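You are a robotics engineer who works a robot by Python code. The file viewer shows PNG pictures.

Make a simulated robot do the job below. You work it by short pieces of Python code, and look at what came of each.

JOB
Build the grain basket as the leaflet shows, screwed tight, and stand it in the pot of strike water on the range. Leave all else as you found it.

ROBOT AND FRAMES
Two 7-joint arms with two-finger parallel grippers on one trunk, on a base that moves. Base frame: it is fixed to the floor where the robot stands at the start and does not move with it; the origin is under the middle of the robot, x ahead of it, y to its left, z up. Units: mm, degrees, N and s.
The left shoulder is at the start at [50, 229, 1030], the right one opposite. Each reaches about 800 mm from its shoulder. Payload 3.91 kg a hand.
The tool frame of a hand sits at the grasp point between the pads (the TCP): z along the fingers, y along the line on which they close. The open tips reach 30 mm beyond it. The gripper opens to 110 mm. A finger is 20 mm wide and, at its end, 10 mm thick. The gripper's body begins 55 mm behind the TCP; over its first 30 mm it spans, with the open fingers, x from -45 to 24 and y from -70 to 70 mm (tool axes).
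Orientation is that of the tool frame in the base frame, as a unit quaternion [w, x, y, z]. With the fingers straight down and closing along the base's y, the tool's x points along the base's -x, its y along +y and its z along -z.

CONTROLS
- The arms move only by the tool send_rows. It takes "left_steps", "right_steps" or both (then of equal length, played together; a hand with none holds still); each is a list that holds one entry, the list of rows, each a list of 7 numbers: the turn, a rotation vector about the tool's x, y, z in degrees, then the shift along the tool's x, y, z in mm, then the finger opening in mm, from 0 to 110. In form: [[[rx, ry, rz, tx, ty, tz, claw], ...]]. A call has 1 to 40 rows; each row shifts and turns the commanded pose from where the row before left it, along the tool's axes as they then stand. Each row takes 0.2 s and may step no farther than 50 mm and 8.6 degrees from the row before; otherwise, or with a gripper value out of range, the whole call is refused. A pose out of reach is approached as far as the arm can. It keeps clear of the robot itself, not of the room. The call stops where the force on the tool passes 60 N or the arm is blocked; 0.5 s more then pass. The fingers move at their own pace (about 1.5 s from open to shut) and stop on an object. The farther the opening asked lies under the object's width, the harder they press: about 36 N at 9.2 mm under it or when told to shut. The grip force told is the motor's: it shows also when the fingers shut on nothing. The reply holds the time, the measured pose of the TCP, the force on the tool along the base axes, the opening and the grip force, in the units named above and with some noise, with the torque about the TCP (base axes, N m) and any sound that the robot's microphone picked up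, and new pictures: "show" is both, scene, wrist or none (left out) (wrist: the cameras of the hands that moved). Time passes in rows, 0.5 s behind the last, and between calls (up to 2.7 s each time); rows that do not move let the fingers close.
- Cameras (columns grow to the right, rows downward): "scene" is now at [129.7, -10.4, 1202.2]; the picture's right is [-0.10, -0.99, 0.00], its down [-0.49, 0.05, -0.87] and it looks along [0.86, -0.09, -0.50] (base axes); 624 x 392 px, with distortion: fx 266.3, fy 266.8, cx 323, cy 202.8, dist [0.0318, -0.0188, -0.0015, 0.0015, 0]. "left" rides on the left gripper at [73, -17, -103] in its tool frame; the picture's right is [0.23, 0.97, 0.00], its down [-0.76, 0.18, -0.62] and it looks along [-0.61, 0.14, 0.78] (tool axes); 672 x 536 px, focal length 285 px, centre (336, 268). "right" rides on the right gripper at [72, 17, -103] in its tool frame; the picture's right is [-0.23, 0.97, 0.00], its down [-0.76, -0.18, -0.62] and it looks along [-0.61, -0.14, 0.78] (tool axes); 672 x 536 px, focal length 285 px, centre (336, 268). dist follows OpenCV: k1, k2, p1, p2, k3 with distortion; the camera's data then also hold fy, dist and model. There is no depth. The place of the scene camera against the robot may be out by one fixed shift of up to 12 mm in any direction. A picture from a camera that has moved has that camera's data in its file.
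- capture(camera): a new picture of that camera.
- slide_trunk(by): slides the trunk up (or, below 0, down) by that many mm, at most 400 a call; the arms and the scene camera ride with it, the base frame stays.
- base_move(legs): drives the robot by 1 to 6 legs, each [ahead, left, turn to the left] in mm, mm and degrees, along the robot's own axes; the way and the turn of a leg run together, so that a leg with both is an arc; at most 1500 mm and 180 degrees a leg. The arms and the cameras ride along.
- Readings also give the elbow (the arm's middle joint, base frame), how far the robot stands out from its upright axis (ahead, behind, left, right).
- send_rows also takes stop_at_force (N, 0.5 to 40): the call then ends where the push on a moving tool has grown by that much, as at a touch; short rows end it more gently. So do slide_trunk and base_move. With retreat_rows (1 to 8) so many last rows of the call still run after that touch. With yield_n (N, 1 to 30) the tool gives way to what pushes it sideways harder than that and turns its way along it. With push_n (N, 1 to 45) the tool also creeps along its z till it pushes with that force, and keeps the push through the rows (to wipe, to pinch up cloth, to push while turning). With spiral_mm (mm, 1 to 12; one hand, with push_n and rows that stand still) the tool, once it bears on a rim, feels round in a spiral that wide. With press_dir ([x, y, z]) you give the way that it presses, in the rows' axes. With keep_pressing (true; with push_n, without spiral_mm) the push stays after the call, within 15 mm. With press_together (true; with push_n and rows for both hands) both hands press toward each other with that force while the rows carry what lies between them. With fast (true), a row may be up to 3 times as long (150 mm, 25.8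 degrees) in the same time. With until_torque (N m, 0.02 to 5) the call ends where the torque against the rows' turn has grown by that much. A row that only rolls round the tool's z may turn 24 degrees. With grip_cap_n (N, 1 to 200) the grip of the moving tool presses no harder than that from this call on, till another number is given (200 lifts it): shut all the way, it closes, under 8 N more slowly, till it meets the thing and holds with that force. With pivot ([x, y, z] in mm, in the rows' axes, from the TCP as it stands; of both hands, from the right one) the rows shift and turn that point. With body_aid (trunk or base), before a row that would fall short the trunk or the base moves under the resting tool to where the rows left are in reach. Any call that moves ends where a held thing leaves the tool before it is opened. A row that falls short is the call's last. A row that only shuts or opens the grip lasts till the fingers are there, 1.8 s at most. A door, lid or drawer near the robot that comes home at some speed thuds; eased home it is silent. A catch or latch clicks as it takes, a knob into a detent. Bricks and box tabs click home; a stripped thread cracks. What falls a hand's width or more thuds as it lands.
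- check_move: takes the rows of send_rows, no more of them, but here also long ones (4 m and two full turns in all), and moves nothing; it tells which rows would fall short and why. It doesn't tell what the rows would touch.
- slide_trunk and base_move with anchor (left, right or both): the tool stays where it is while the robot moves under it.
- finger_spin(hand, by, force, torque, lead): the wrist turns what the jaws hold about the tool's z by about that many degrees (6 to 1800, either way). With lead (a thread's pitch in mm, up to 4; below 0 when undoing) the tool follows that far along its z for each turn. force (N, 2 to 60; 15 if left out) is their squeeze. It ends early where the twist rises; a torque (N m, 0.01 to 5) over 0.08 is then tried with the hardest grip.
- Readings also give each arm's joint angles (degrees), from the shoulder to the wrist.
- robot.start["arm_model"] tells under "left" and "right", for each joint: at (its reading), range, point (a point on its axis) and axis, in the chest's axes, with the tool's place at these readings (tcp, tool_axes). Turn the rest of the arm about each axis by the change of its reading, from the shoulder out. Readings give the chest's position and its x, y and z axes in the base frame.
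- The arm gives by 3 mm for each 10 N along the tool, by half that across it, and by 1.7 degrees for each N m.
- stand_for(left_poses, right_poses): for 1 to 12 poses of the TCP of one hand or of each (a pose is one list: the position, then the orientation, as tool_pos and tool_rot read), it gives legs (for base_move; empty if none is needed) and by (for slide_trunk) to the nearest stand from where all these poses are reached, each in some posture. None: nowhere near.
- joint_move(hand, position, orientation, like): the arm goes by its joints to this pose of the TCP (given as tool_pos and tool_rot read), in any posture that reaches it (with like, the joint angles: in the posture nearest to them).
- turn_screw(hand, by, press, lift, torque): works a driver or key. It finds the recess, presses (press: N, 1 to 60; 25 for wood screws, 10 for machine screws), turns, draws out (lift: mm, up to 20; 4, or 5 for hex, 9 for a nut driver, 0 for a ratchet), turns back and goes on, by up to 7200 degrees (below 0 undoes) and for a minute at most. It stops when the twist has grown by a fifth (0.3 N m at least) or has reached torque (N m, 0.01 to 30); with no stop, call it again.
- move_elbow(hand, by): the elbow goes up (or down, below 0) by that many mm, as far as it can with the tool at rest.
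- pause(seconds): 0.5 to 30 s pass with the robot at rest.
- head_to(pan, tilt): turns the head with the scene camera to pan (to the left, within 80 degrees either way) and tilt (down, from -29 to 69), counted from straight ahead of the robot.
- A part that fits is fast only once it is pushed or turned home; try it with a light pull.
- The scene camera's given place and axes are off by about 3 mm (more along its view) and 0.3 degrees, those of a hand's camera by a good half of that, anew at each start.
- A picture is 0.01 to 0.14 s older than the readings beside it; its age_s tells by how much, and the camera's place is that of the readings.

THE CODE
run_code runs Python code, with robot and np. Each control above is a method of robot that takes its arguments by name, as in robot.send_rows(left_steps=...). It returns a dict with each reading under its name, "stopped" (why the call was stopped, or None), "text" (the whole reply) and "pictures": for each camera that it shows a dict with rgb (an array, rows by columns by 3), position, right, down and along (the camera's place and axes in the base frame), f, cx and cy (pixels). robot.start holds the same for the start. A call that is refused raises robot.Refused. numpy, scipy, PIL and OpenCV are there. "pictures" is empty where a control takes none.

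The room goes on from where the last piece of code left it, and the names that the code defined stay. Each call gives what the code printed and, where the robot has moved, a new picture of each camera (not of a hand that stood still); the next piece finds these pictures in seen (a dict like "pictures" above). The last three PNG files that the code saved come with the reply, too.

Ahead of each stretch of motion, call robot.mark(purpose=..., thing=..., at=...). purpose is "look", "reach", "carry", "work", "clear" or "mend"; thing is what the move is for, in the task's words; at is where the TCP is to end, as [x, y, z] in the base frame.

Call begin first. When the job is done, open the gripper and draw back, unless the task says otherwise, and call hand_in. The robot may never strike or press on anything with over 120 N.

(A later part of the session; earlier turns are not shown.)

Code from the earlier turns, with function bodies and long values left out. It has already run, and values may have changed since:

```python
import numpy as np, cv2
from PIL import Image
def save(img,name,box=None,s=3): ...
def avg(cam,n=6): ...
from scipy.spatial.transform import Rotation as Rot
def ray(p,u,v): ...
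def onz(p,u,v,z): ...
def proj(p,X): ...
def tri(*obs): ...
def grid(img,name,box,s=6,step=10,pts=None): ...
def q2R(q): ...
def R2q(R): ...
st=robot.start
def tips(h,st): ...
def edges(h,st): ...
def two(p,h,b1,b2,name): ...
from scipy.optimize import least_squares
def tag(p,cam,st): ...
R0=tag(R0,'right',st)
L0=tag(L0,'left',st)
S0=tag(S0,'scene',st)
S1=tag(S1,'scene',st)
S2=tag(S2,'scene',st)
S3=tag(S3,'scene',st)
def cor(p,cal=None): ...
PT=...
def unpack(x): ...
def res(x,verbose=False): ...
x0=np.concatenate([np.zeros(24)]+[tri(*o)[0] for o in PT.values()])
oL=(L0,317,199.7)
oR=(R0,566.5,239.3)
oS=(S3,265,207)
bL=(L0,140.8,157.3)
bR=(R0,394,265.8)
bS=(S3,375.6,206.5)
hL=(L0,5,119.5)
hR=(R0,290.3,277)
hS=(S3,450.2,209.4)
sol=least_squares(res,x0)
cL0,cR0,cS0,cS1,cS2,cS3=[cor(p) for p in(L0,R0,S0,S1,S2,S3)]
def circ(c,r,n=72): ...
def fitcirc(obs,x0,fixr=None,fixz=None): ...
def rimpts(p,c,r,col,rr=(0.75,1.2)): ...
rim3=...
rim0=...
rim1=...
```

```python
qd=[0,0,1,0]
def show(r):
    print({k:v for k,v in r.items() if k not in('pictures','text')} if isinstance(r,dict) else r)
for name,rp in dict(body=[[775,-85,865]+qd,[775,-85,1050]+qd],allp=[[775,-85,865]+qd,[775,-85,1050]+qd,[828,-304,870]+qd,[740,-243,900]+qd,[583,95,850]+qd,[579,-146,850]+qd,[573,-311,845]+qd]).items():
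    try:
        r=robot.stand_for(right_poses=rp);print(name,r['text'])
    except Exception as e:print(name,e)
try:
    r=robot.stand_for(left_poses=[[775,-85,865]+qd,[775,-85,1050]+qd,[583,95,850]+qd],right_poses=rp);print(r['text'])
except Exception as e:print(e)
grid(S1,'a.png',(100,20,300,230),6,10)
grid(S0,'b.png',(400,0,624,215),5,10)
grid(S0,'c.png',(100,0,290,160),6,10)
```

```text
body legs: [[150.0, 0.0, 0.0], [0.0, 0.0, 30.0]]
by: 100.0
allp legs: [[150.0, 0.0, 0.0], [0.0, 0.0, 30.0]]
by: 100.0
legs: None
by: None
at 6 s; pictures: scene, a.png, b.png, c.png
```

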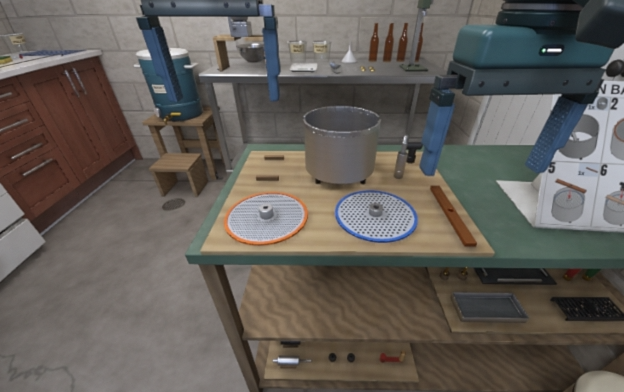

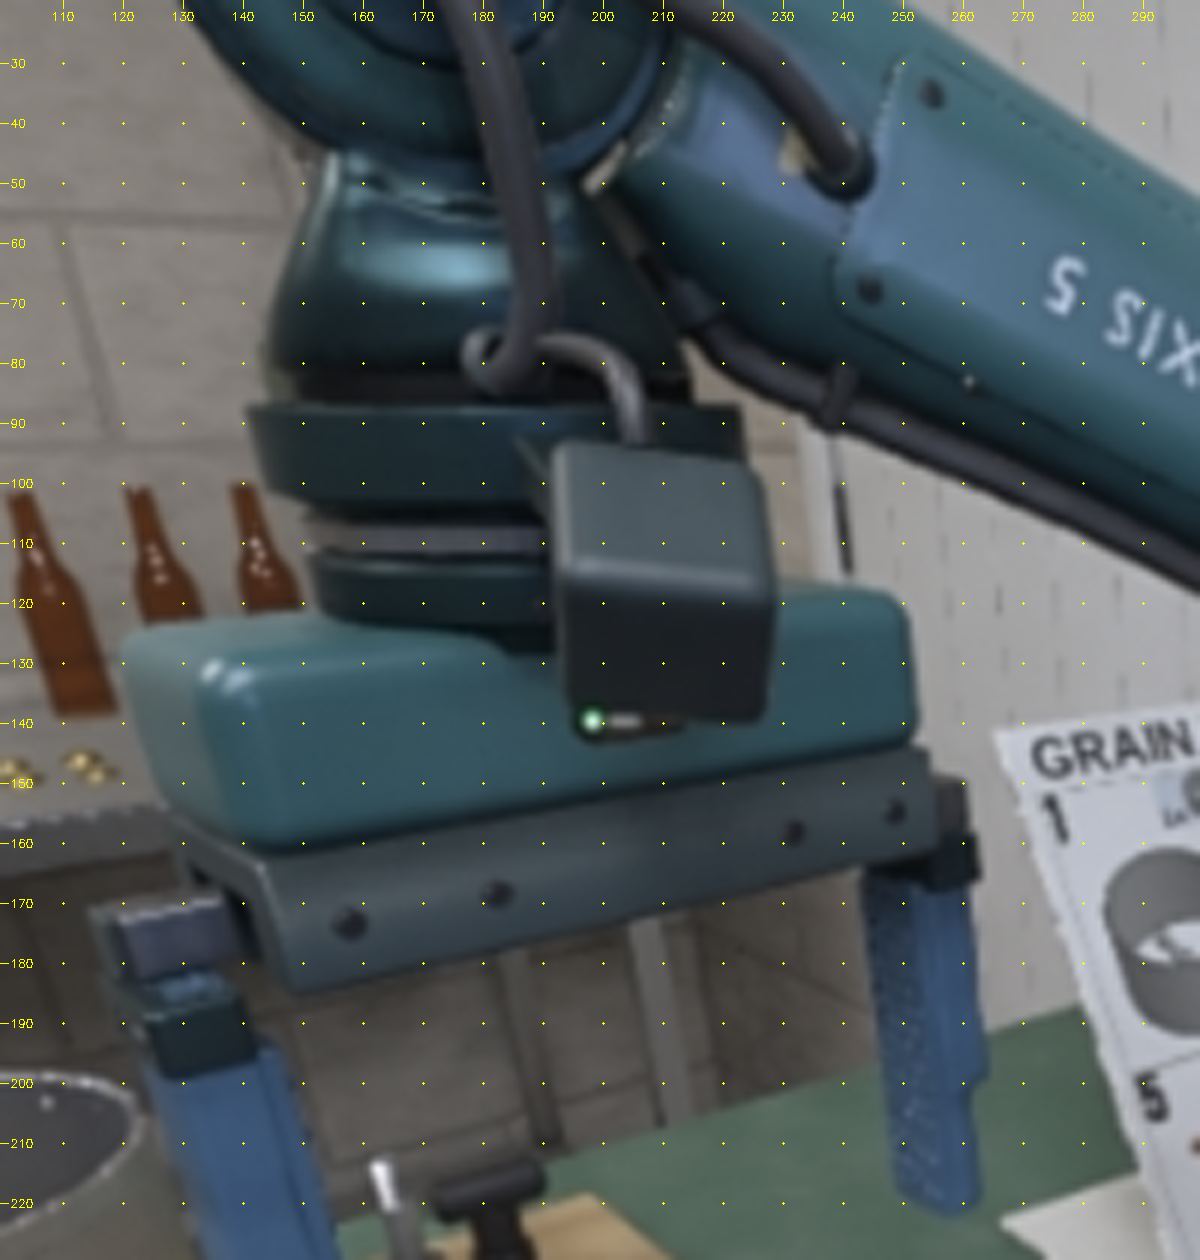

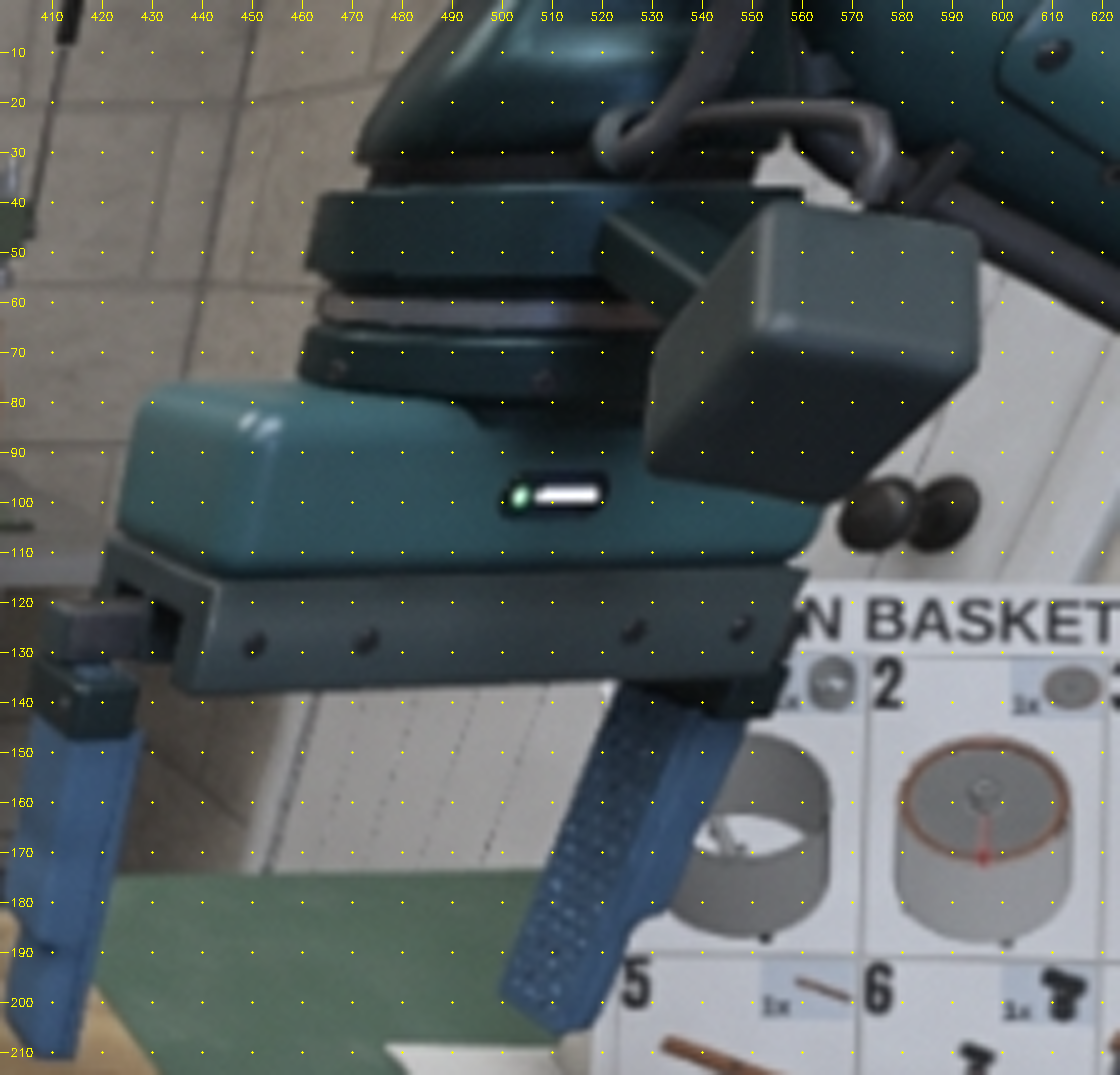

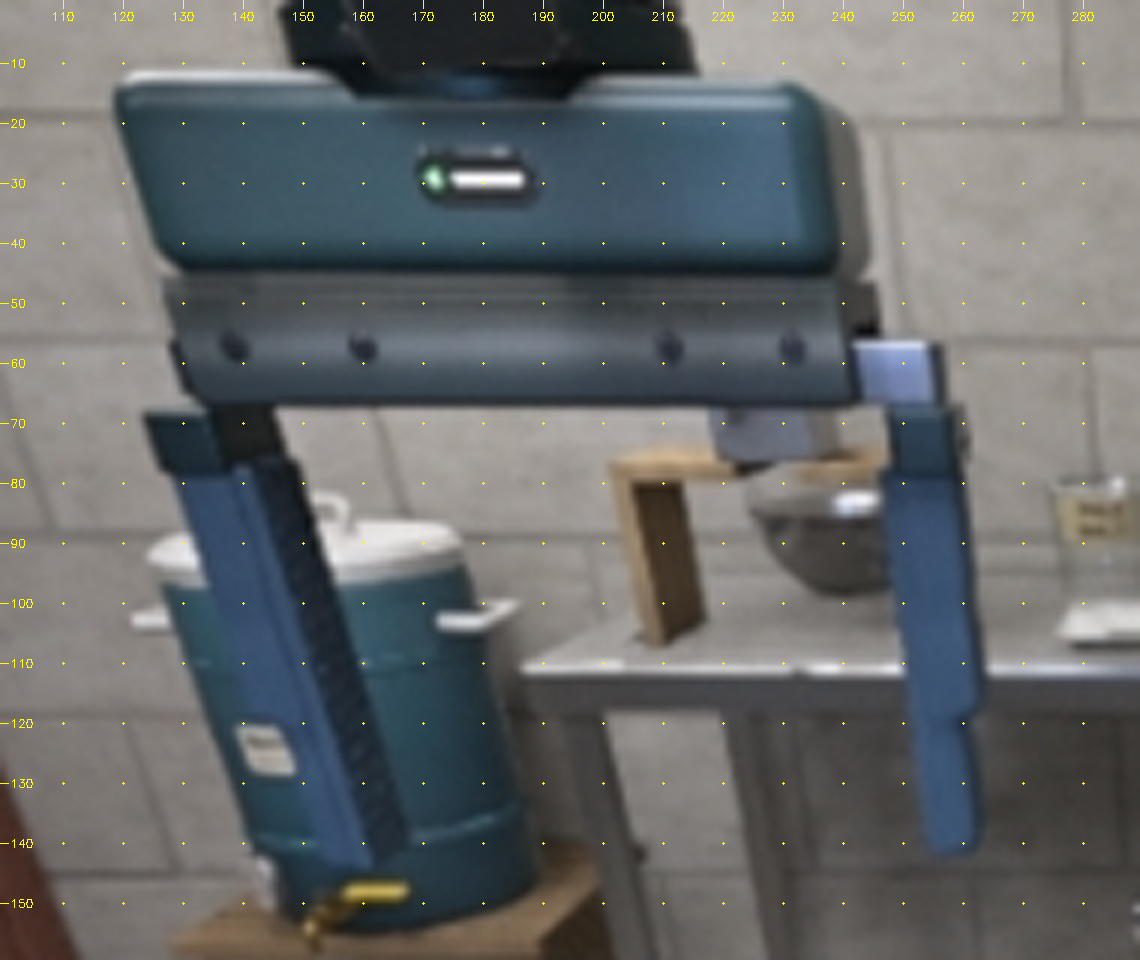

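```python
tp=np.array(st['right_tool_pos']);tR=q2R(st['right_tool_rot'])
for a,b in [((529,93),(194,139)),((566,100),(227,139.5)),((555,65),(194,114)),((595,73),(228.5,119)),((553,40),(193,93.5)),((595,46),(225,98)),((437,138),(149,185)),((553,135),(255,161)),((451,84),(137,132))]:
    X,e=tri((cS0,*a),(cS1,*b));t=(X-tp)@tR;print(t.round(0),round(np.hypot(*t[:2])),e)
AM=robot.start['arm_model']
def fk(h,q):
    m=AM[h];R=np.eye(3);t=np.zeros(3);pts=[]
    for i in range(7):
        ax=np.array(m['axis'][i]);ax=ax/np.linalg.norm(ax);p=np.array(m['point'][i])
        pts.append(R@p+t)
        Ri=Rot.from_rotvec(ax*np.radians(q[i]-m['at'][i])).as_matrix()
        t=t+R@(p-Ri@p);R=R@Ri
    return R@np.array(m['tcp'])+t,R@np.array(m['tool_axes']).T,pts
def Rz(a):return Rot.from_euler('z',a,degrees=True).as_matrix()
RD=np.diag([-1.,1,-1])
def down(yaw):return Rz(yaw)@RD
def ik(h,pos,R,chest,head,q0,w=0.02):
    C=Rz(head);p=C.T@(np.array(pos,float)-chest);Rc=C.T@R;rg=np.array(AM[h]['range'],float)
    q0=np.clip(q0,rg[:,0]+.01,rg[:,1]-.01)
    def f(q):
        a,b,_=fk(h,q);return np.concatenate([a-p,Rot.from_matrix(Rc.T@b).as_rotvec()*300,w*(q-q0)])
    s=least_squares(f,q0,bounds=(rg[:,0],rg[:,1]));return s.x,np.linalg.norm(s.fun[:6])
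q0=np.array(st['right_joint angles'])
for head,zc in((20,1130),(30,1130),(30,1100)):
    ch=np.array([140,0,zc]);print(head,zc);q=q0
    for pos,yaw in [((583,95,850),30),((583,95,1030),30),((775,-85,1030),20),((775,-85,868),20),((740,-243,900),0),((740,-243,1100),0),((775,-85,1100),0),((579,-146,850),20),((573,-311,845),0),((828,-304,870),0)]:
        q,e=ik('right',pos,down(yaw),ch,head,q);print(pos,q.round(0),round(e,1),(Rz(head)@fk('right',q)[2][3]+ch).round(0))
```

```text
[  80.   34. -100.] 87 [0.5, 0.5]
[ 85.  12. -96.] 86 [0.1, 0.1]
[  93.   36. -117.] 100 [0.3, 0.3]
[ 100.   16. -113.] 101 [0.1, 0.1]
[  75.   26. -129.] 79 [0.1, 0.1]
[  87.    9. -126.] 87 [0.2, 0.2]
[ 21.  55. -55.] 59 [0.0, 0.0]
[ 31. -46. -57.] 56 [0.3, 0.3]
[ 19.  52. -99.] 56 [0.0, 0.0]
20 1130
(583, 95, 850) [  82.   24.  -96.   95.  -98.   82. -118.] 0.0 [ 573. -202. 1086.]
(583, 95, 1030) [  98.   24.  -84.   95.  -82.   98. -118.] 0.0 [ 573. -202. 1173.]
(775, -85, 1030) [  98.   40.  -87.   67.  -87.  100. -153.] 0.0 [ 560. -289. 1167.]
(775, -85, 868) [  83.   41.  -92.   68.  -93.   82. -152.] 0.0 [ 560. -291. 1099.]
(740, -243, 900) [  85.   67.  -90.   85.  -91.   85. -142.] 0.0 [ 492. -410. 1118.]
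(740, -243, 1100) [ 106.   62.  -84.   77.  -87.  112. -144.] 0.0 [ 504. -391. 1178.]
(775, -85, 1100) [ 104.   37.  -84.   61.  -87.  108. -135.] 0.0 [ 560. -273. 1196.]
(579, -146, 850) [  81.   70.  -98.  122. -102.   78. -126.] 0.0 [ 480. -422. 1107.]
(573, -311, 845) [  80.   97. -100.  120.  -99.   72. -136.] 0.0 [ 355. -495. 1130.]
(828, -304, 870) [  83.   53.  -92.   46.  -88.   81. -167.] 0.0 [ 534. -351. 1104.]
30 1130
(583, 95, 850) [  81.   39.  -95.  105. -100.   82. -112.] 0.0 [ 604. -201. 1087.]
(583, 95, 1030) [  98.   38.  -83.  105.  -81.   99. -112.] 0.0 [ 605. -200. 1168.]
(775, -85, 1030) [  98.   58.  -86.   80.  -88.  102. -148.] 0.0 [ 578. -304. 1158.]
(775, -85, 868) [  82.   59.  -92.   81.  -93.   81. -148.] 0.0 [ 577. -307. 1105.]
(740, -243, 900) [  84.   84.  -90.   93.  -91.   83. -141.] 0.0 [ 495. -414. 1124.]
(740, -243, 1100) [ 112.   78.  -87.   85.  -87.  115. -142.] 0.0 [ 514. -394. 1162.]
(775, -85, 1100) [ 108.   55.  -87.   74.  -85.  109. -130.] 0.0 [ 579. -290. 1190.]
(579, -146, 850) [  87.   86. -106.  130. -103.   75. -125.] 0.0 [ 486. -420. 1122.]
(573, -311, 845) [  84.  115. -106.  124. -100.   71. -139.] 0.0 [ 346. -480. 1136.]
(828, -304, 870) [  86.   72.  -99.   59.  -84.   78. -164.] 0.0 [ 540. -368. 1119.]
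30 1100
(583, 95, 850) [  84.   39.  -93.  107.  -97.   85. -112.] 0.0 [ 606. -203. 1070.]
(583, 95, 1030) [ 101.   38.  -82.  103.  -78.  102. -112.] 0.0 [ 603. -197. 1152.]
(775, -85, 1030) [ 102.   57.  -85.   78.  -87.  105. -149.] 0.0 [ 579. -298. 1139.]
(775, -85, 868) [  85.   60.  -91.   82.  -92.   85. -148.] 0.0 [ 577. -309. 1086.]
(740, -243, 900) [  87.   85.  -89.   93.  -90.   88. -141.] 0.0 [ 493. -415. 1098.]
(740, -243, 1100) [ 132.   75. -107.   82.  -83.  115. -143.] 0.0 [ 512. -390. 1161.]
(775, -85, 1100) [ 121.   52. -105.   71.  -75.  106. -132.] 0.0 [ 569. -286. 1202.]
(579, -146, 850) [ 106.   87. -120.  131.  -99.   79. -126.] 0.0 [ 481. -424. 1099.]
(573, -311, 845) [ 101.  119. -110.  126. -101.   84. -142.] 0.0 [ 327. -481. 1068.]
(828, -304, 870) [  94.   73. -105.   60.  -83.   81. -163.] 0.0 [ 538. -370. 1103.]
at 6 s; pictures: none, as the robot has not moved
```

```python
robot.mark(purpose="look",thing="gap between base and bench",at=[370,-192,1070])
r=robot.head_to(pan=-3,tilt=69)
S4=tag(avg('scene',3),'scene',r);cS4=cor(S4)
grid(S4,'a.png',(0,0,624,392),2,40)
print('leaflet bl',onz(cS1,301.5,250,808),onz(cS0,517,254,808),'br',onz(cS1,398,207,808))
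b=onz(cS1,301.5,250,808);c=onz(cS1,398,207,808);d=(c-b)/np.linalg.norm(c-b)
o,dd=ray(cS1,266,141.5);t=((b-o)@d)/(dd@d);print('top left',o+t*dd)
```

```text
leaflet bl [ 524.09771019 -472.03868062  808.        ] [ 524.7291378  -473.21563806  808.        ] br [ 464.03817466 -881.9935001   808.        ]
top left [ 666.49028209 -492.8995934  1066.19795777]
at 7 s; pictures: scene, a.png
```

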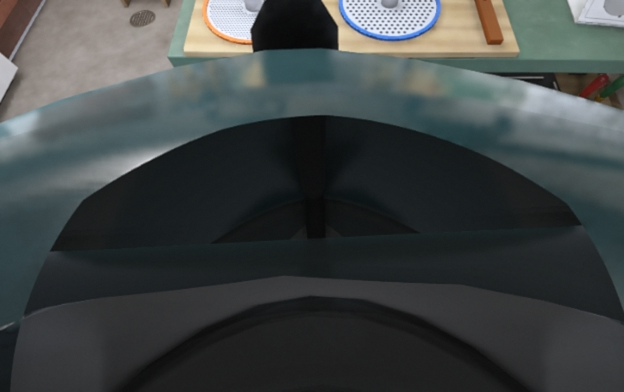

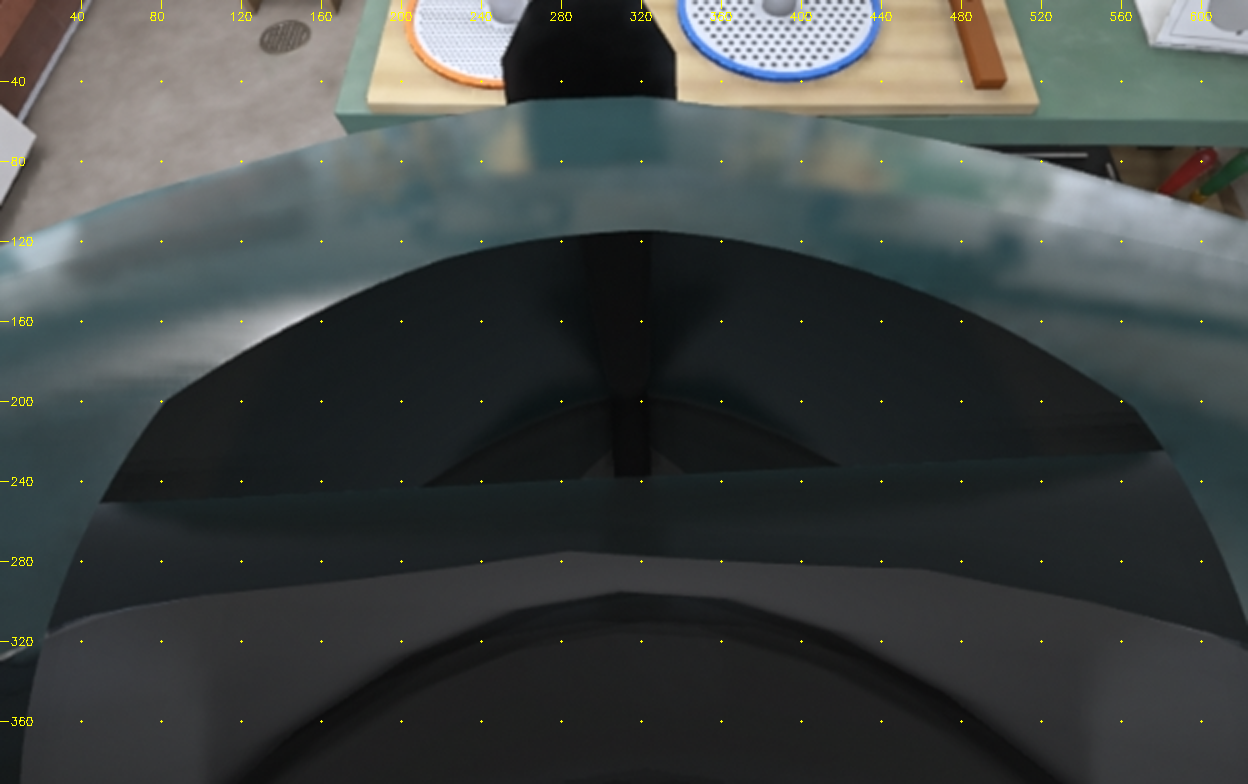

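```python
robot.mark(purpose="reach",thing="orange sieve plate",at=[545,-15,1170])
robot.head_to(pan=-35,tilt=38)
r=robot.slide_trunk(by=100)
r=robot.base_move(legs=[[128,-28,25]])
print(r['text'])
def snap(cam,r,n=4): return tag(avg(cam,n),cam,r)
S5=snap('scene',r);R1=snap('right',r);L1=snap('left',r)
cS5,cR1,cL1=cor(S5),cor(R1),cor(L1)
save(S5,'a.png',None,2)
```

```text
clock: 12.1
left_tool_pos: [513.4, 283.3, 1221.6]
left_tool_rot: [0.0, -0.212, 0.977, 0.001]
left_contact_force: [0.5, -0.1, -0.6]
left_torque: [-0.01, -0.02, 0.0]
left_opening: 109.9
left_gripper_force: 0.1
left_joint angles: [119.3, 19.3, -81.6, 69.4, -68.5, 115.5, -122.9]
left_elbow: [277.3, 412.6, 1275.1]
right_tool_pos: [543.2, -23.2, 1170.1]
right_tool_rot: [-0.001, -0.212, 0.977, 0.0]
right_contact_force: [-0.5, 0.3, -0.2]
right_torque: [-0.02, -0.05, -0.02]
right_opening: 110.2
right_gripper_force: 0.0
right_joint angles: [112.8, 45.5, -73.2, 106.6, -62.8, 115.6, -110.2]
right_elbow: [546.8, -289.5, 1220.9]
trunk travel left (down, up): [-348.0, 155.0]
robot x, y, heading: [127.5, -3.1, 24.3]
stands out: [517.0, 295.0, 380.0, 504.0]
chest position: [126.0, -1.3, 1126.3]
chest axes: [[0.9097, 0.4152, 0.0006], [-0.4152, 0.9097, -0.0001], [-0.0006, -0.0002, 1.0]]
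head pan, tilt: [-35.1, 38.1]
at 12 s; pictures: scene, right, left, a.png
```

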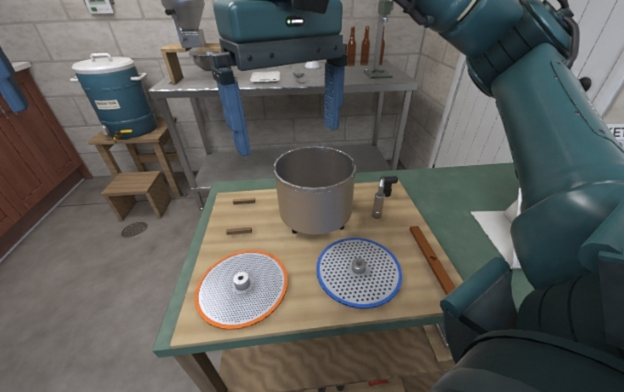

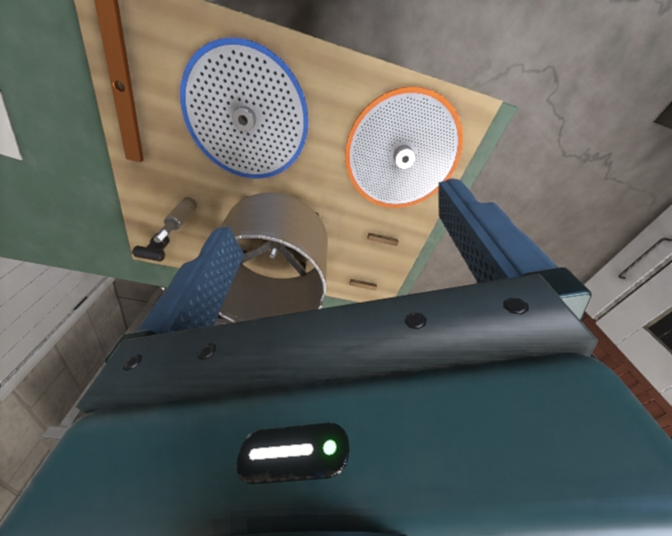

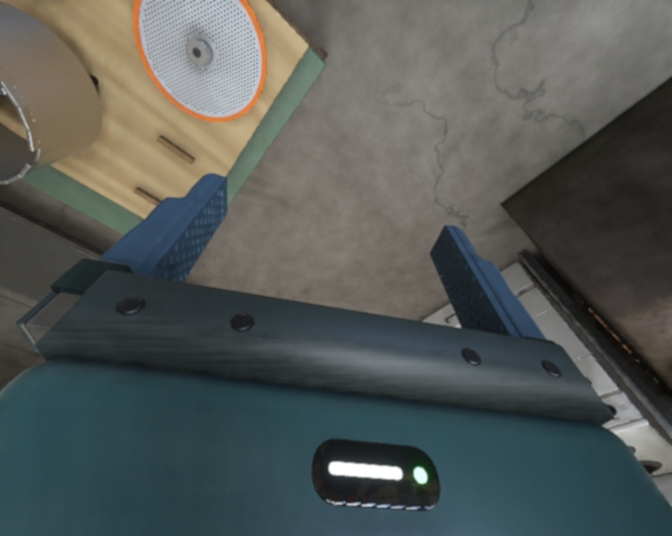

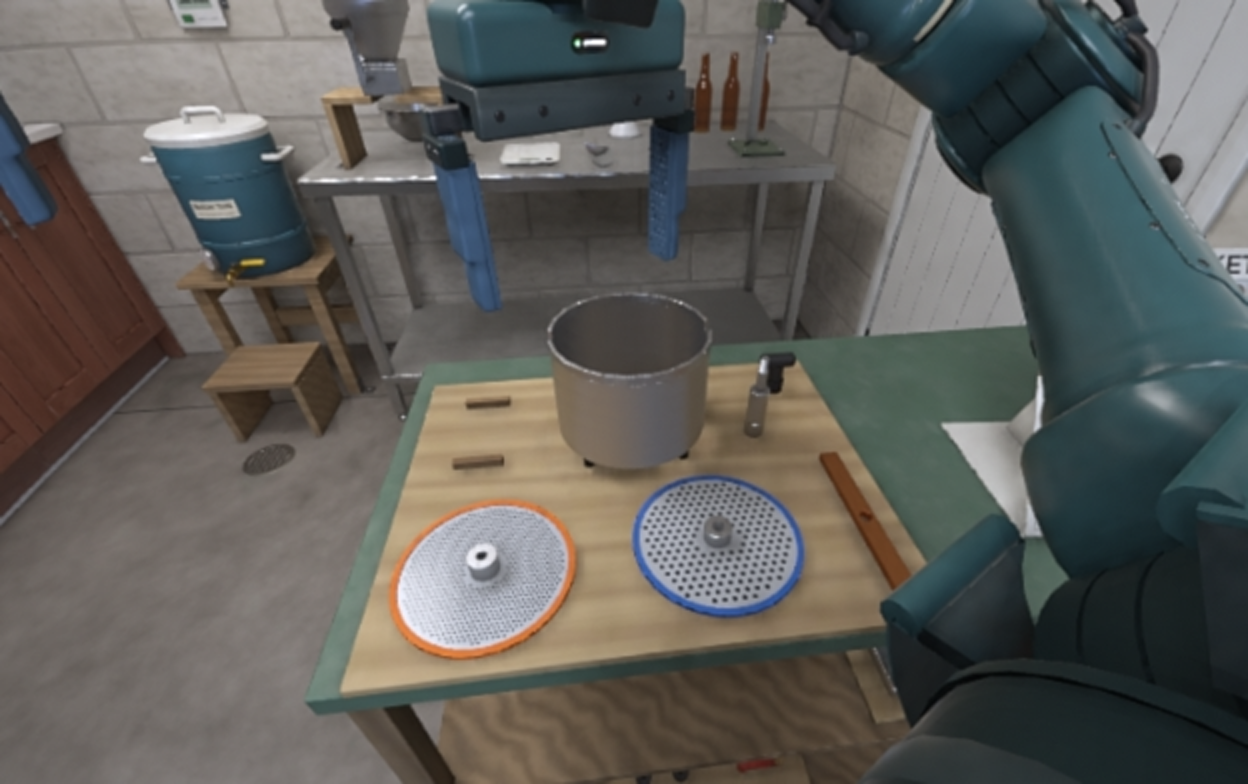

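```python
grid(R1,'a.png',(205,180,345,330),8,10,proj(cR1,circ((775,-84.5,963),93)))
grid(R1,'b.png',(105,180,215,275),10,5)
grid(S5,'c.png',(265,135,410,245),8,5,proj(cS5,circ((775,-84.5,963),93)))
for n,X in dict(o=(583.3,94.9,837.2),b=(579.5,-146,832.8),h=(573.3,-311.5,822.6)).items():print(n,proj(cR1,X),proj(cS5,X),proj(cL1,X))
```

```text
o [[404.60526947 157.59611142]] [[239.19214391 278.53500156]] [[196.96970802  50.56496853]]
b [[241.43830393 118.72302457]] [[357.76330689 263.62951792]] [[ -25.70951759 -130.55379822]]
h [[117.0700029   84.69705831]] [[431.55726738 258.07227887]] [[-264.87512988 -333.53812462]]
at 12 s; pictures: a.png, b.png, c.png
```

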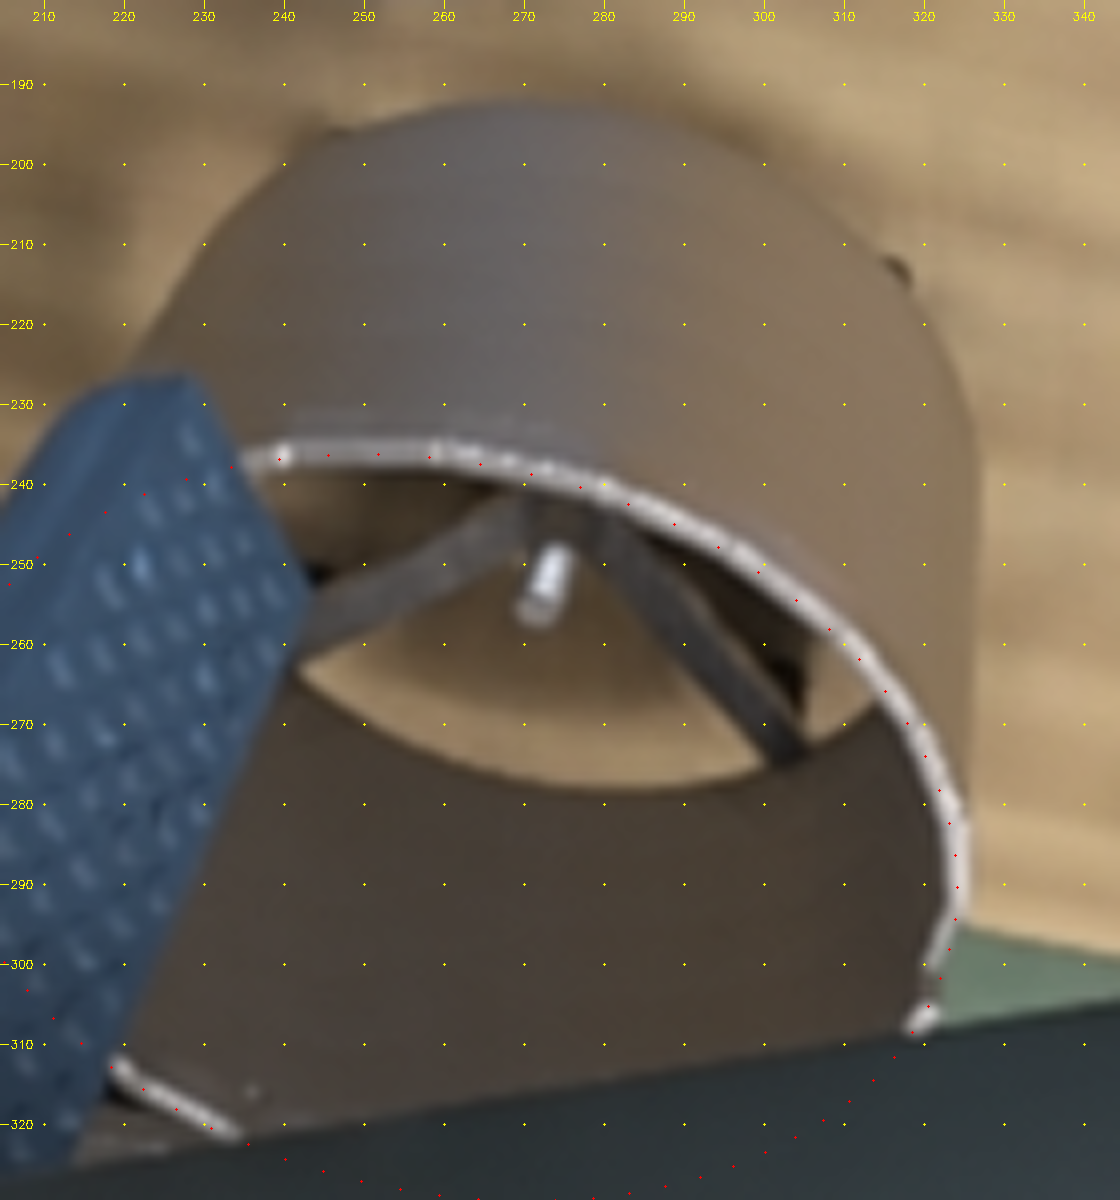

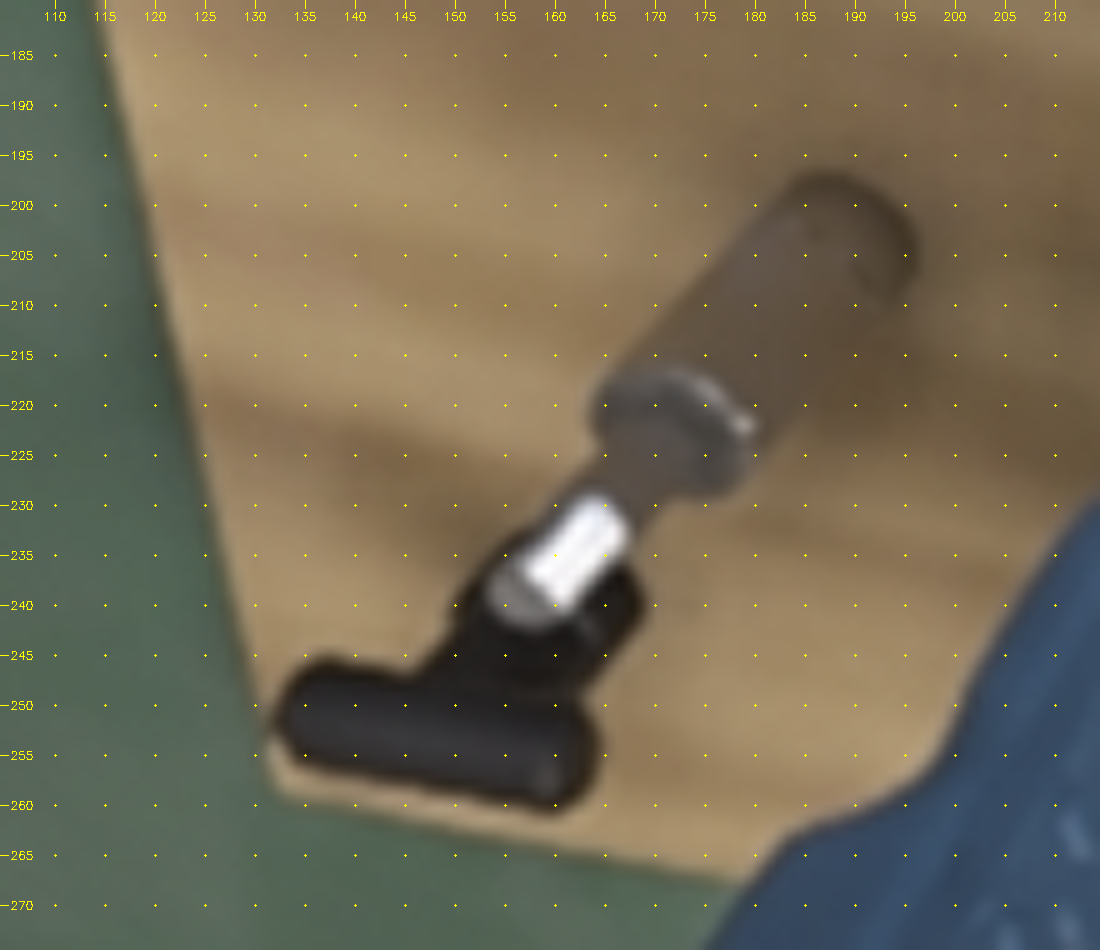

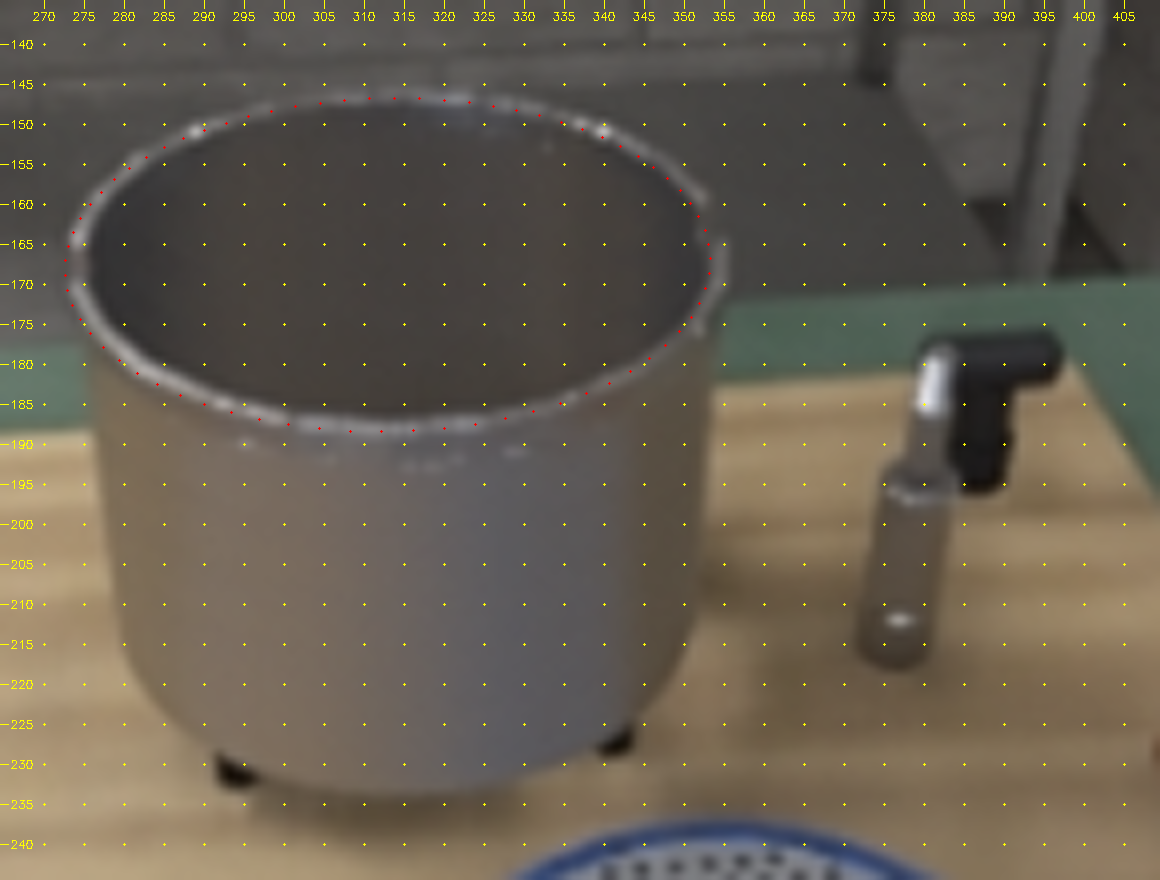

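```python
def multi(items,name,s=8,half=22):
    tiles=[]
    for p,c,pts in items:
        x0=int(round(c[0]))-half;y0=int(round(c[1]))-half
        H,W=p['rgb'].shape[:2];x0=min(max(x0,0),W-2*half);y0=min(max(y0,0),H-2*half)
        grid(p,'t1.png',(x0,y0,x0+2*half,y0+2*half),s,5 if s>=7 else 10,pts);tiles.append(np.array(Image.open('t1.png')))
    import os;os.remove('t1.png')
    n=min(3,len(tiles))
    while len(tiles)%n:tiles.append(np.zeros_like(tiles[0]))
    Image.fromarray(np.vstack([np.hstack(tiles[i:i+n]) for i in range(0,len(tiles),n)])).save(name)
O=np.array((583.3,94.9,837.2));B=np.array((579.5,-146,832.8));Hh=np.array((573.3,-311.5,822.6))
it=[]
for p,X,rad in((cR1,O,15),(cS5,O,15),(cL1,O,15),(cR1,B,15),(cS5,B,15),(cR1,Hh,6)):
    it.append((p,proj(p,X)[0],proj(p,np.vstack([X,circ(X,rad,16)]))))
multi(it,'a.png',10,20)
```

```text
at 12 s; pictures: a.png
```

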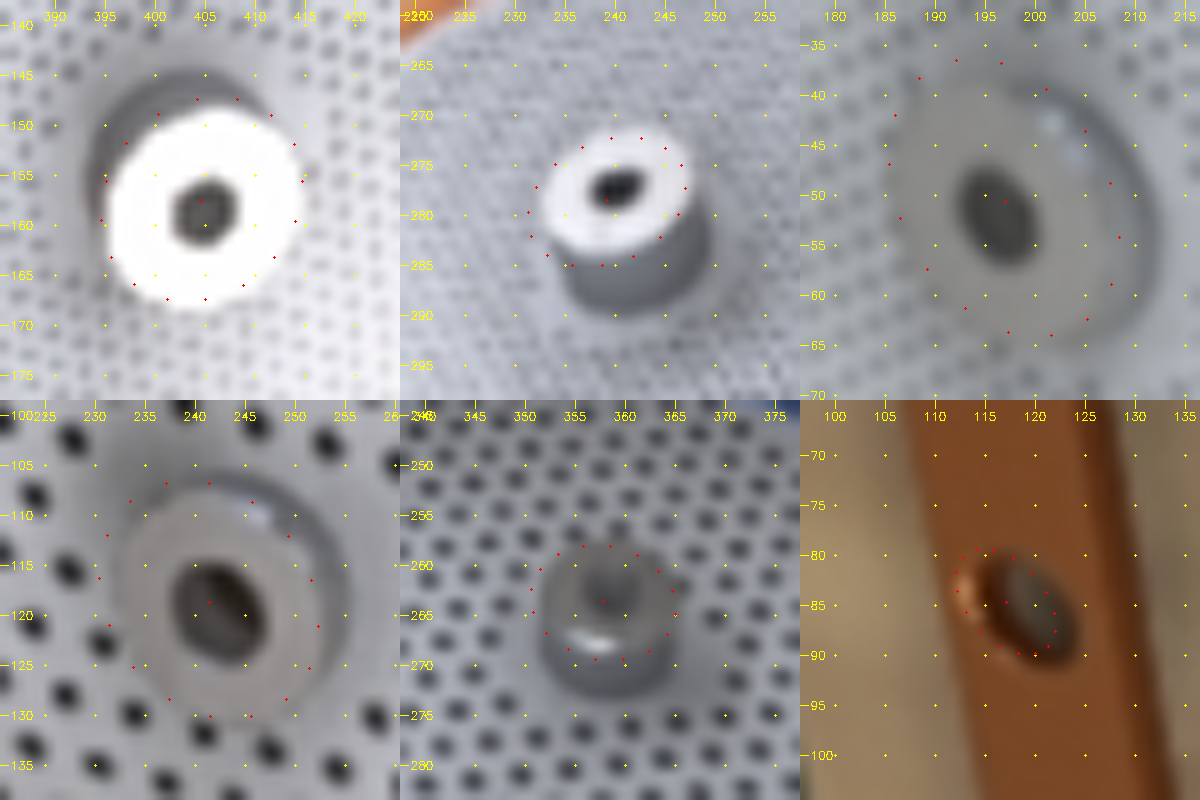

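```python
PT['orange']=[oL,oR,oS,(R1,405,158.7),(S5,240.1,277.3),(L1,196.2,52.1)]
PT['blue']=[bL,bR,bS,(R1,242.3,119.7),(S5,358.4,262.5)]
PT['hole']=[hL,hR,hS,(R1,118.3,85.5)]
PT['ptop']=[(L0,49.5,279),(S3,405.3,135.7),(R1,157,239),(S5,381.7,178.5),(S1,162.7,213),(S0,387.8,167.7)]
x0=np.concatenate([sol.x[:24]]+[tri(*[(cor(p),u,v) for p,u,v in o])[0] for o in PT.values()])
sol=least_squares(res,x0);res(sol.x,True);print(sol.x[:24].round(2),sol.cost)
CAL=unpack(sol.x)
cL0,cR0,cS0,cS1,cS2,cS3,cS5,cR1,cL1=[cor(p) for p in(L0,R0,S0,S1,S2,S3,S5,R1,L1)]
rimR=[(240,236.3),(259.5,236),(280,240.3),(298,249),(311.5,261),(320,273.5),(324.5,287),(320.3,306.3),(219.5,312.7),(232,320.5)]
rim5=[(274.3,164.5),(289,151),(321.5,146.8),(339.8,151),(352,159),(352,174),(335,185),(322,187.8),(305,187.8),(292.5,185),(282,180.5),(274.5,171)]
print(fitcirc([(cS3,rim3),(cS0,rim0),(cS1,rim1),(cR1,rimR),(cS5,rim5)],[760,-80,960,95]))
print(fitcirc([(cR1,rimR),(cS5,rim5)],[760,-80,960,95]))
for z in(850,860,865,870,875,880):print('stud top',onz(cR1,271.7,255.5,z).round(1),'stud foot',onz(cR1,274.3,247,z-20).round(1))
print('post shoulder',tri((cR1,171.5,223.3),(cS5,379.3,194.5),(cS3,402.3,152.5),(cS1,168.7,230.3)))
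print('post base',tri((cR1,188.5,203.5),(cS5,376.3,215),(cS3,397.7,175.7)))
print('knob T',tri((cR1,148,253),(cS5,388.5,179.5),(cS1,181,217.5)))
print('knob base',tri((cR1,160,240),(cS5,387,193.5),(cS1,184.3,232)))
```

```text
right right -1 1 [-0.4  0.5]
right right -1 -1 [0.2 0.2]
right right 1 1 [-0.2  0.2]
right right 1 -1 [-0.2 -0.4]
left left -1 1 [0.3 0.1]
left left -1 -1 [ 0.1 -0.3]
left left 1 1 [-0.2 -0.4]
left left 1 -1 [-0.4  0.3]
scene left 1 -1 [-0.4  0.1]
scene left 1 1 [-0.1 -0.1]
scene left -1 1 [0.6 0.2]
scene right 1 1 [0.7 0.3]
scene right -1 -1 [ 0.1 -0.6]
scene right -1 1 [-0.4 -0.8]
edge right 0.4
edge right 0.5
edge right 0.1
edge left 0.1
edge left -0.8
edge left 0.5
orange left [585.4  95.3 835.1] [-0.2  0.4]
orange right [585.4  95.3 835.1] [0.1 0.6]
orange scene [585.4  95.3 835.1] [0.1 0.2]
orange right [585.4  95.3 835.1] [-0.4 -0.1]
orange scene [585.4  95.3 835.1] [-0.5  0.4]
orange left [585.4  95.3 835.1] [ 0.5 -0.4]
blue left [ 580.9 -146.6  830.8] [-0.1  0.3]
blue right [ 580.9 -146.6  830.8] [ 0.1 -0. ]
blue scene [ 580.9 -146.6  830.8] [0.1 0. ]
blue right [ 580.9 -146.6  830.8] [-0.4 -0.1]
blue scene [ 580.9 -146.6  830.8] [-0.5  0.5]
hole left [ 574.4 -312.8  820.3] [-0.2  0. ]
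hole right [ 574.4 -312.8  820.3] [ 0.2 -0.2]
hole scene [ 574.4 -312.8  820.3] [-0.2  0.2]
hole right [ 574.4 -312.8  820.3] [-0.1  0.2]
bf1 left [ 678.  -331.2  816.3] [-0.1  0. ]
bf1 scene [ 678.  -331.2  816.3] [-0.1  0.1]
bf2 left [ 677.3 -308.4  817.8] [-0.  0.]
bf2 scene [ 677.3 -308.4  817.8] [-0.  0.]
bn1 right [ 468.8 -315.1  822.1] [0. 0.]
bn1 scene [ 468.8 -315.1  822.1] [0. 0.]
bn2 right [ 471.9 -294.8  819.6] [0.3 0.1]
bn2 scene [ 471.9 -294.8  819.6] [0.3 0.2]
ptop left [ 738.  -241.6  928.7] [0.2 0.1]
ptop scene [ 738.  -241.6  928.7] [-0.  -0.8]
ptop right [ 738.  -241.6  928.7] [ 0.2 -0.3]
ptop scene [ 738.  -241.6  928.7] [-0.7  0.3]
ptop scene [ 738.  -241.6  928.7] [ 1.  -0.3]
ptop scene [ 738.  -241.6  928.7] [ 0.1 -0.1]
[-1.69  1.98  3.36 -0.18 -0.09 -0.03  3.45  2.01 -0.93 -0.1   0.06 -0.06
  0.08  3.35  0.3  -0.59  0.15 -0.06 -4.71  1.22 -1.89  0.33 -0.38  0.38] 19.226751466666304
(array([773.2, -85. , 963.2,  92.5]), 1.72)
(array([772.7, -86.1, 963.5,  92.9]), 0.85)
stud top [796.3 -88.7 850. ] stud foot [790.8 -87.7 830. ]
stud top [788.6 -87.5 860. ] stud foot [783.5 -86.5 840. ]
stud top [784.8 -86.8 865. ] stud foot [779.9 -85.9 845. ]
stud top [780.9 -86.2 870. ] stud foot [776.3 -85.3 850. ]
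stud top [777.  -85.5 875. ] stud foot [772.7 -84.7 855. ]
stud top [773.2 -84.9 880. ] stud foot [769.1 -84.1 860. ]
post shoulder (array([ 740.3, -243.6,  880.5]), [0.7, 1.4, 0.3, 1.0])
post base (array([ 741. , -245.1,  811. ]), [0.7, 1.5, 0.8])
knob T (array([ 823.5, -302.7,  863.3]), [0.7, 1.9, 1.3])
knob base (array([ 826. , -304.7,  815.1]), [2.2, 4.6, 3.1])
at 12 s; pictures: none, as the robot has not moved
```

```python
from scipy.spatial.transform import Slerp
ST=r
def pose(h,s=None):
    s=s or ST;return np.array(s[h+'_tool_pos'],float),q2R(s[h+'_tool_rot'])
def plan(h,wps,op,v=40,w=7.5,blend=40,op0=None,ease=True,opspan=(0,.8)):
    """wps: [(pos,R or None),...]; rounded corners, eased speed; gives absolute poses"""
    p0,R0_=pose(h);Ps=[p0];Rs=[R0_]
    for p,R in wps:Ps.append(np.array(p,float));Rs.append(Rs[-1] if R is None else R)
    n=len(Ps);pts=[Ps[0]];us=[0.]
    for i in range(1,n-1):
        a,b,c=Ps[i-1],Ps[i],Ps[i+1];la,lc=np.linalg.norm(b-a)+1e-9,np.linalg.norm(c-b)+1e-9
        da,dc=min(blend,la*.5),min(blend,lc*.5);A=b+(a-b)/la*da;C=b+(c-b)/lc*dc
        for t in np.linspace(0,1,15):
            pts.append((1-t)**2*A+2*t*(1-t)*b+t*t*C);us.append((1-t)**2*(i-da/la)+2*t*(1-t)*i+t*t*(i+dc/lc))
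    pts.append(Ps[-1]);us.append(n-1.)
    pts=np.array(pts);us=np.array(us);k=np.linspace(0,len(us)-1,600)
    U=np.interp(k,np.arange(len(us)),us);X=np.stack([np.interp(k,np.arange(len(us)),pts[:,j]) for j in range(3)],1)
    sl=Slerp(np.arange(n),Rot.from_matrix(Rs));Q=sl(np.clip(U,0,n-1))
    cost=np.maximum(np.linalg.norm(np.diff(X,axis=0),axis=1)/v,np.degrees((Q[:-1].inv()*Q[1:]).magnitude())/w)
    s=np.concatenate([[0],np.cumsum(cost+1e-9)]);T=s[-1]
    N=max(1,int(np.ceil(T+(2 if ease and T>1 else 0))))
    sp=np.ones(N)
    if ease and N>=3:
        for i,f in enumerate((.35,.7)):sp[i]=min(sp[i],f);sp[-1-i]=min(sp[-1-i],f*.9)
    if T/sp.sum()>1.0:
        sp=np.insert(sp,N//2,1.)
    tt=np.cumsum(sp)/sp.sum()*T
    o0=ST[h+'_opening'] if op0 is None else op0;out=[]
    for j,t in enumerate(tt):
        u=np.interp(t,s,U);f=np.clip(((j+1)/len(tt)-opspan[0])/(opspan[1]-opspan[0]),0,1)
        out.append((np.array([np.interp(t,s,X[:,c]) for c in range(3)]),sl(min(u,n-1)).as_matrix(),float(np.clip(o0+(op-o0)*f,0,110))))
    return out
def rows(h,poses):
    p,R=pose(h);out=[]
    for p2,R2,o in poses:
        out.append([float(x) for x in(*np.degrees(Rot.from_matrix(R.T@R2).as_rotvec()),*(R.T@(p2-p)),o)]);p,R=p2,R2
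    return out
def brief(r,hs=('right',)):
    print('t',r['clock'],'stopped:',r['stopped'])
    for h in hs:
        R=q2R(r[h+'_tool_rot']);print(h,r[h+'_tool_pos'],'yaw %.1f'%np.degrees(np.arctan2(-R[1,0],-R[0,0])),'z',R[:,2].round(3),'F',r[h+'_contact_force'],'T',r[h+'_torque'],'op',r[h+'_opening'],'g',r[h+'_gripper_force'],'q',r[h+'_joint angles'],'elb',r[h+'_elbow'])
    known=('clock','left_tool_pos','left_tool_rot','left_contact_force','left_torque','left_opening','left_gripper_force','left_joint','left_elbow','right_tool_pos','right_tool_rot','right_contact_force','right_torque','right_opening','right_gripper_force','right_joint','right_elbow','trunk travel','robot x','stands out','chest','head pan')
    for l in r['text'].split('\n'):
        if not l.startswith(known):print('  >',l)
def send(h,rw,**kw):
    global ST
    r=robot.send_rows(**{h+'_steps':[rw]},**kw);ST=r;brief(r,(h,));return r
def go(h,wps,op,hold=False,kw={},**pk):
    if hold:pk['op0']=op
    return send(h,rows(h,plan(h,wps,op,**pk)),**kw)
def chk(h,wps,op=50,**pk):
    print(robot.check_move(**{h+'_steps':[rows(h,plan(h,wps,op,**pk))]})['text'])
O=np.array([585.4,95.3,835.1])
wps=[((O[0]-5,O[1]-10,980),down(24.5)),((O[0],O[1],890),down(24.5))]
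chk('right',wps)
robot.mark(purpose="reach",thing="orange sieve plate",at=[585,95,850])
r=go('right',wps,56)
R2=snap('right',r);cR2=cor(R2)
multi([(R2,proj(cR2,O)[0],proj(cR2,np.vstack([O,circ(O,15,24)])))],'a.png',9,45)
```

```text
every row is in reach
t 14.4 stopped: None
right [585.0, 94.8, 890.6] yaw 24.5 z [ 0.001  0.004 -1.   ] F [0.0, -0.6, -1.0] T [0.04, -0.02, 0.01] op 55.4 g 0.1 q [91.3, 30.7, -100.1, 98.8, -90.3, 80.4, -112.0] elb [576.0, -201.2, 1125.8]
  > right joints allow a turn about the tool's z of: [280.0, -60.0]
at 14 s; pictures: scene, right, a.png
```

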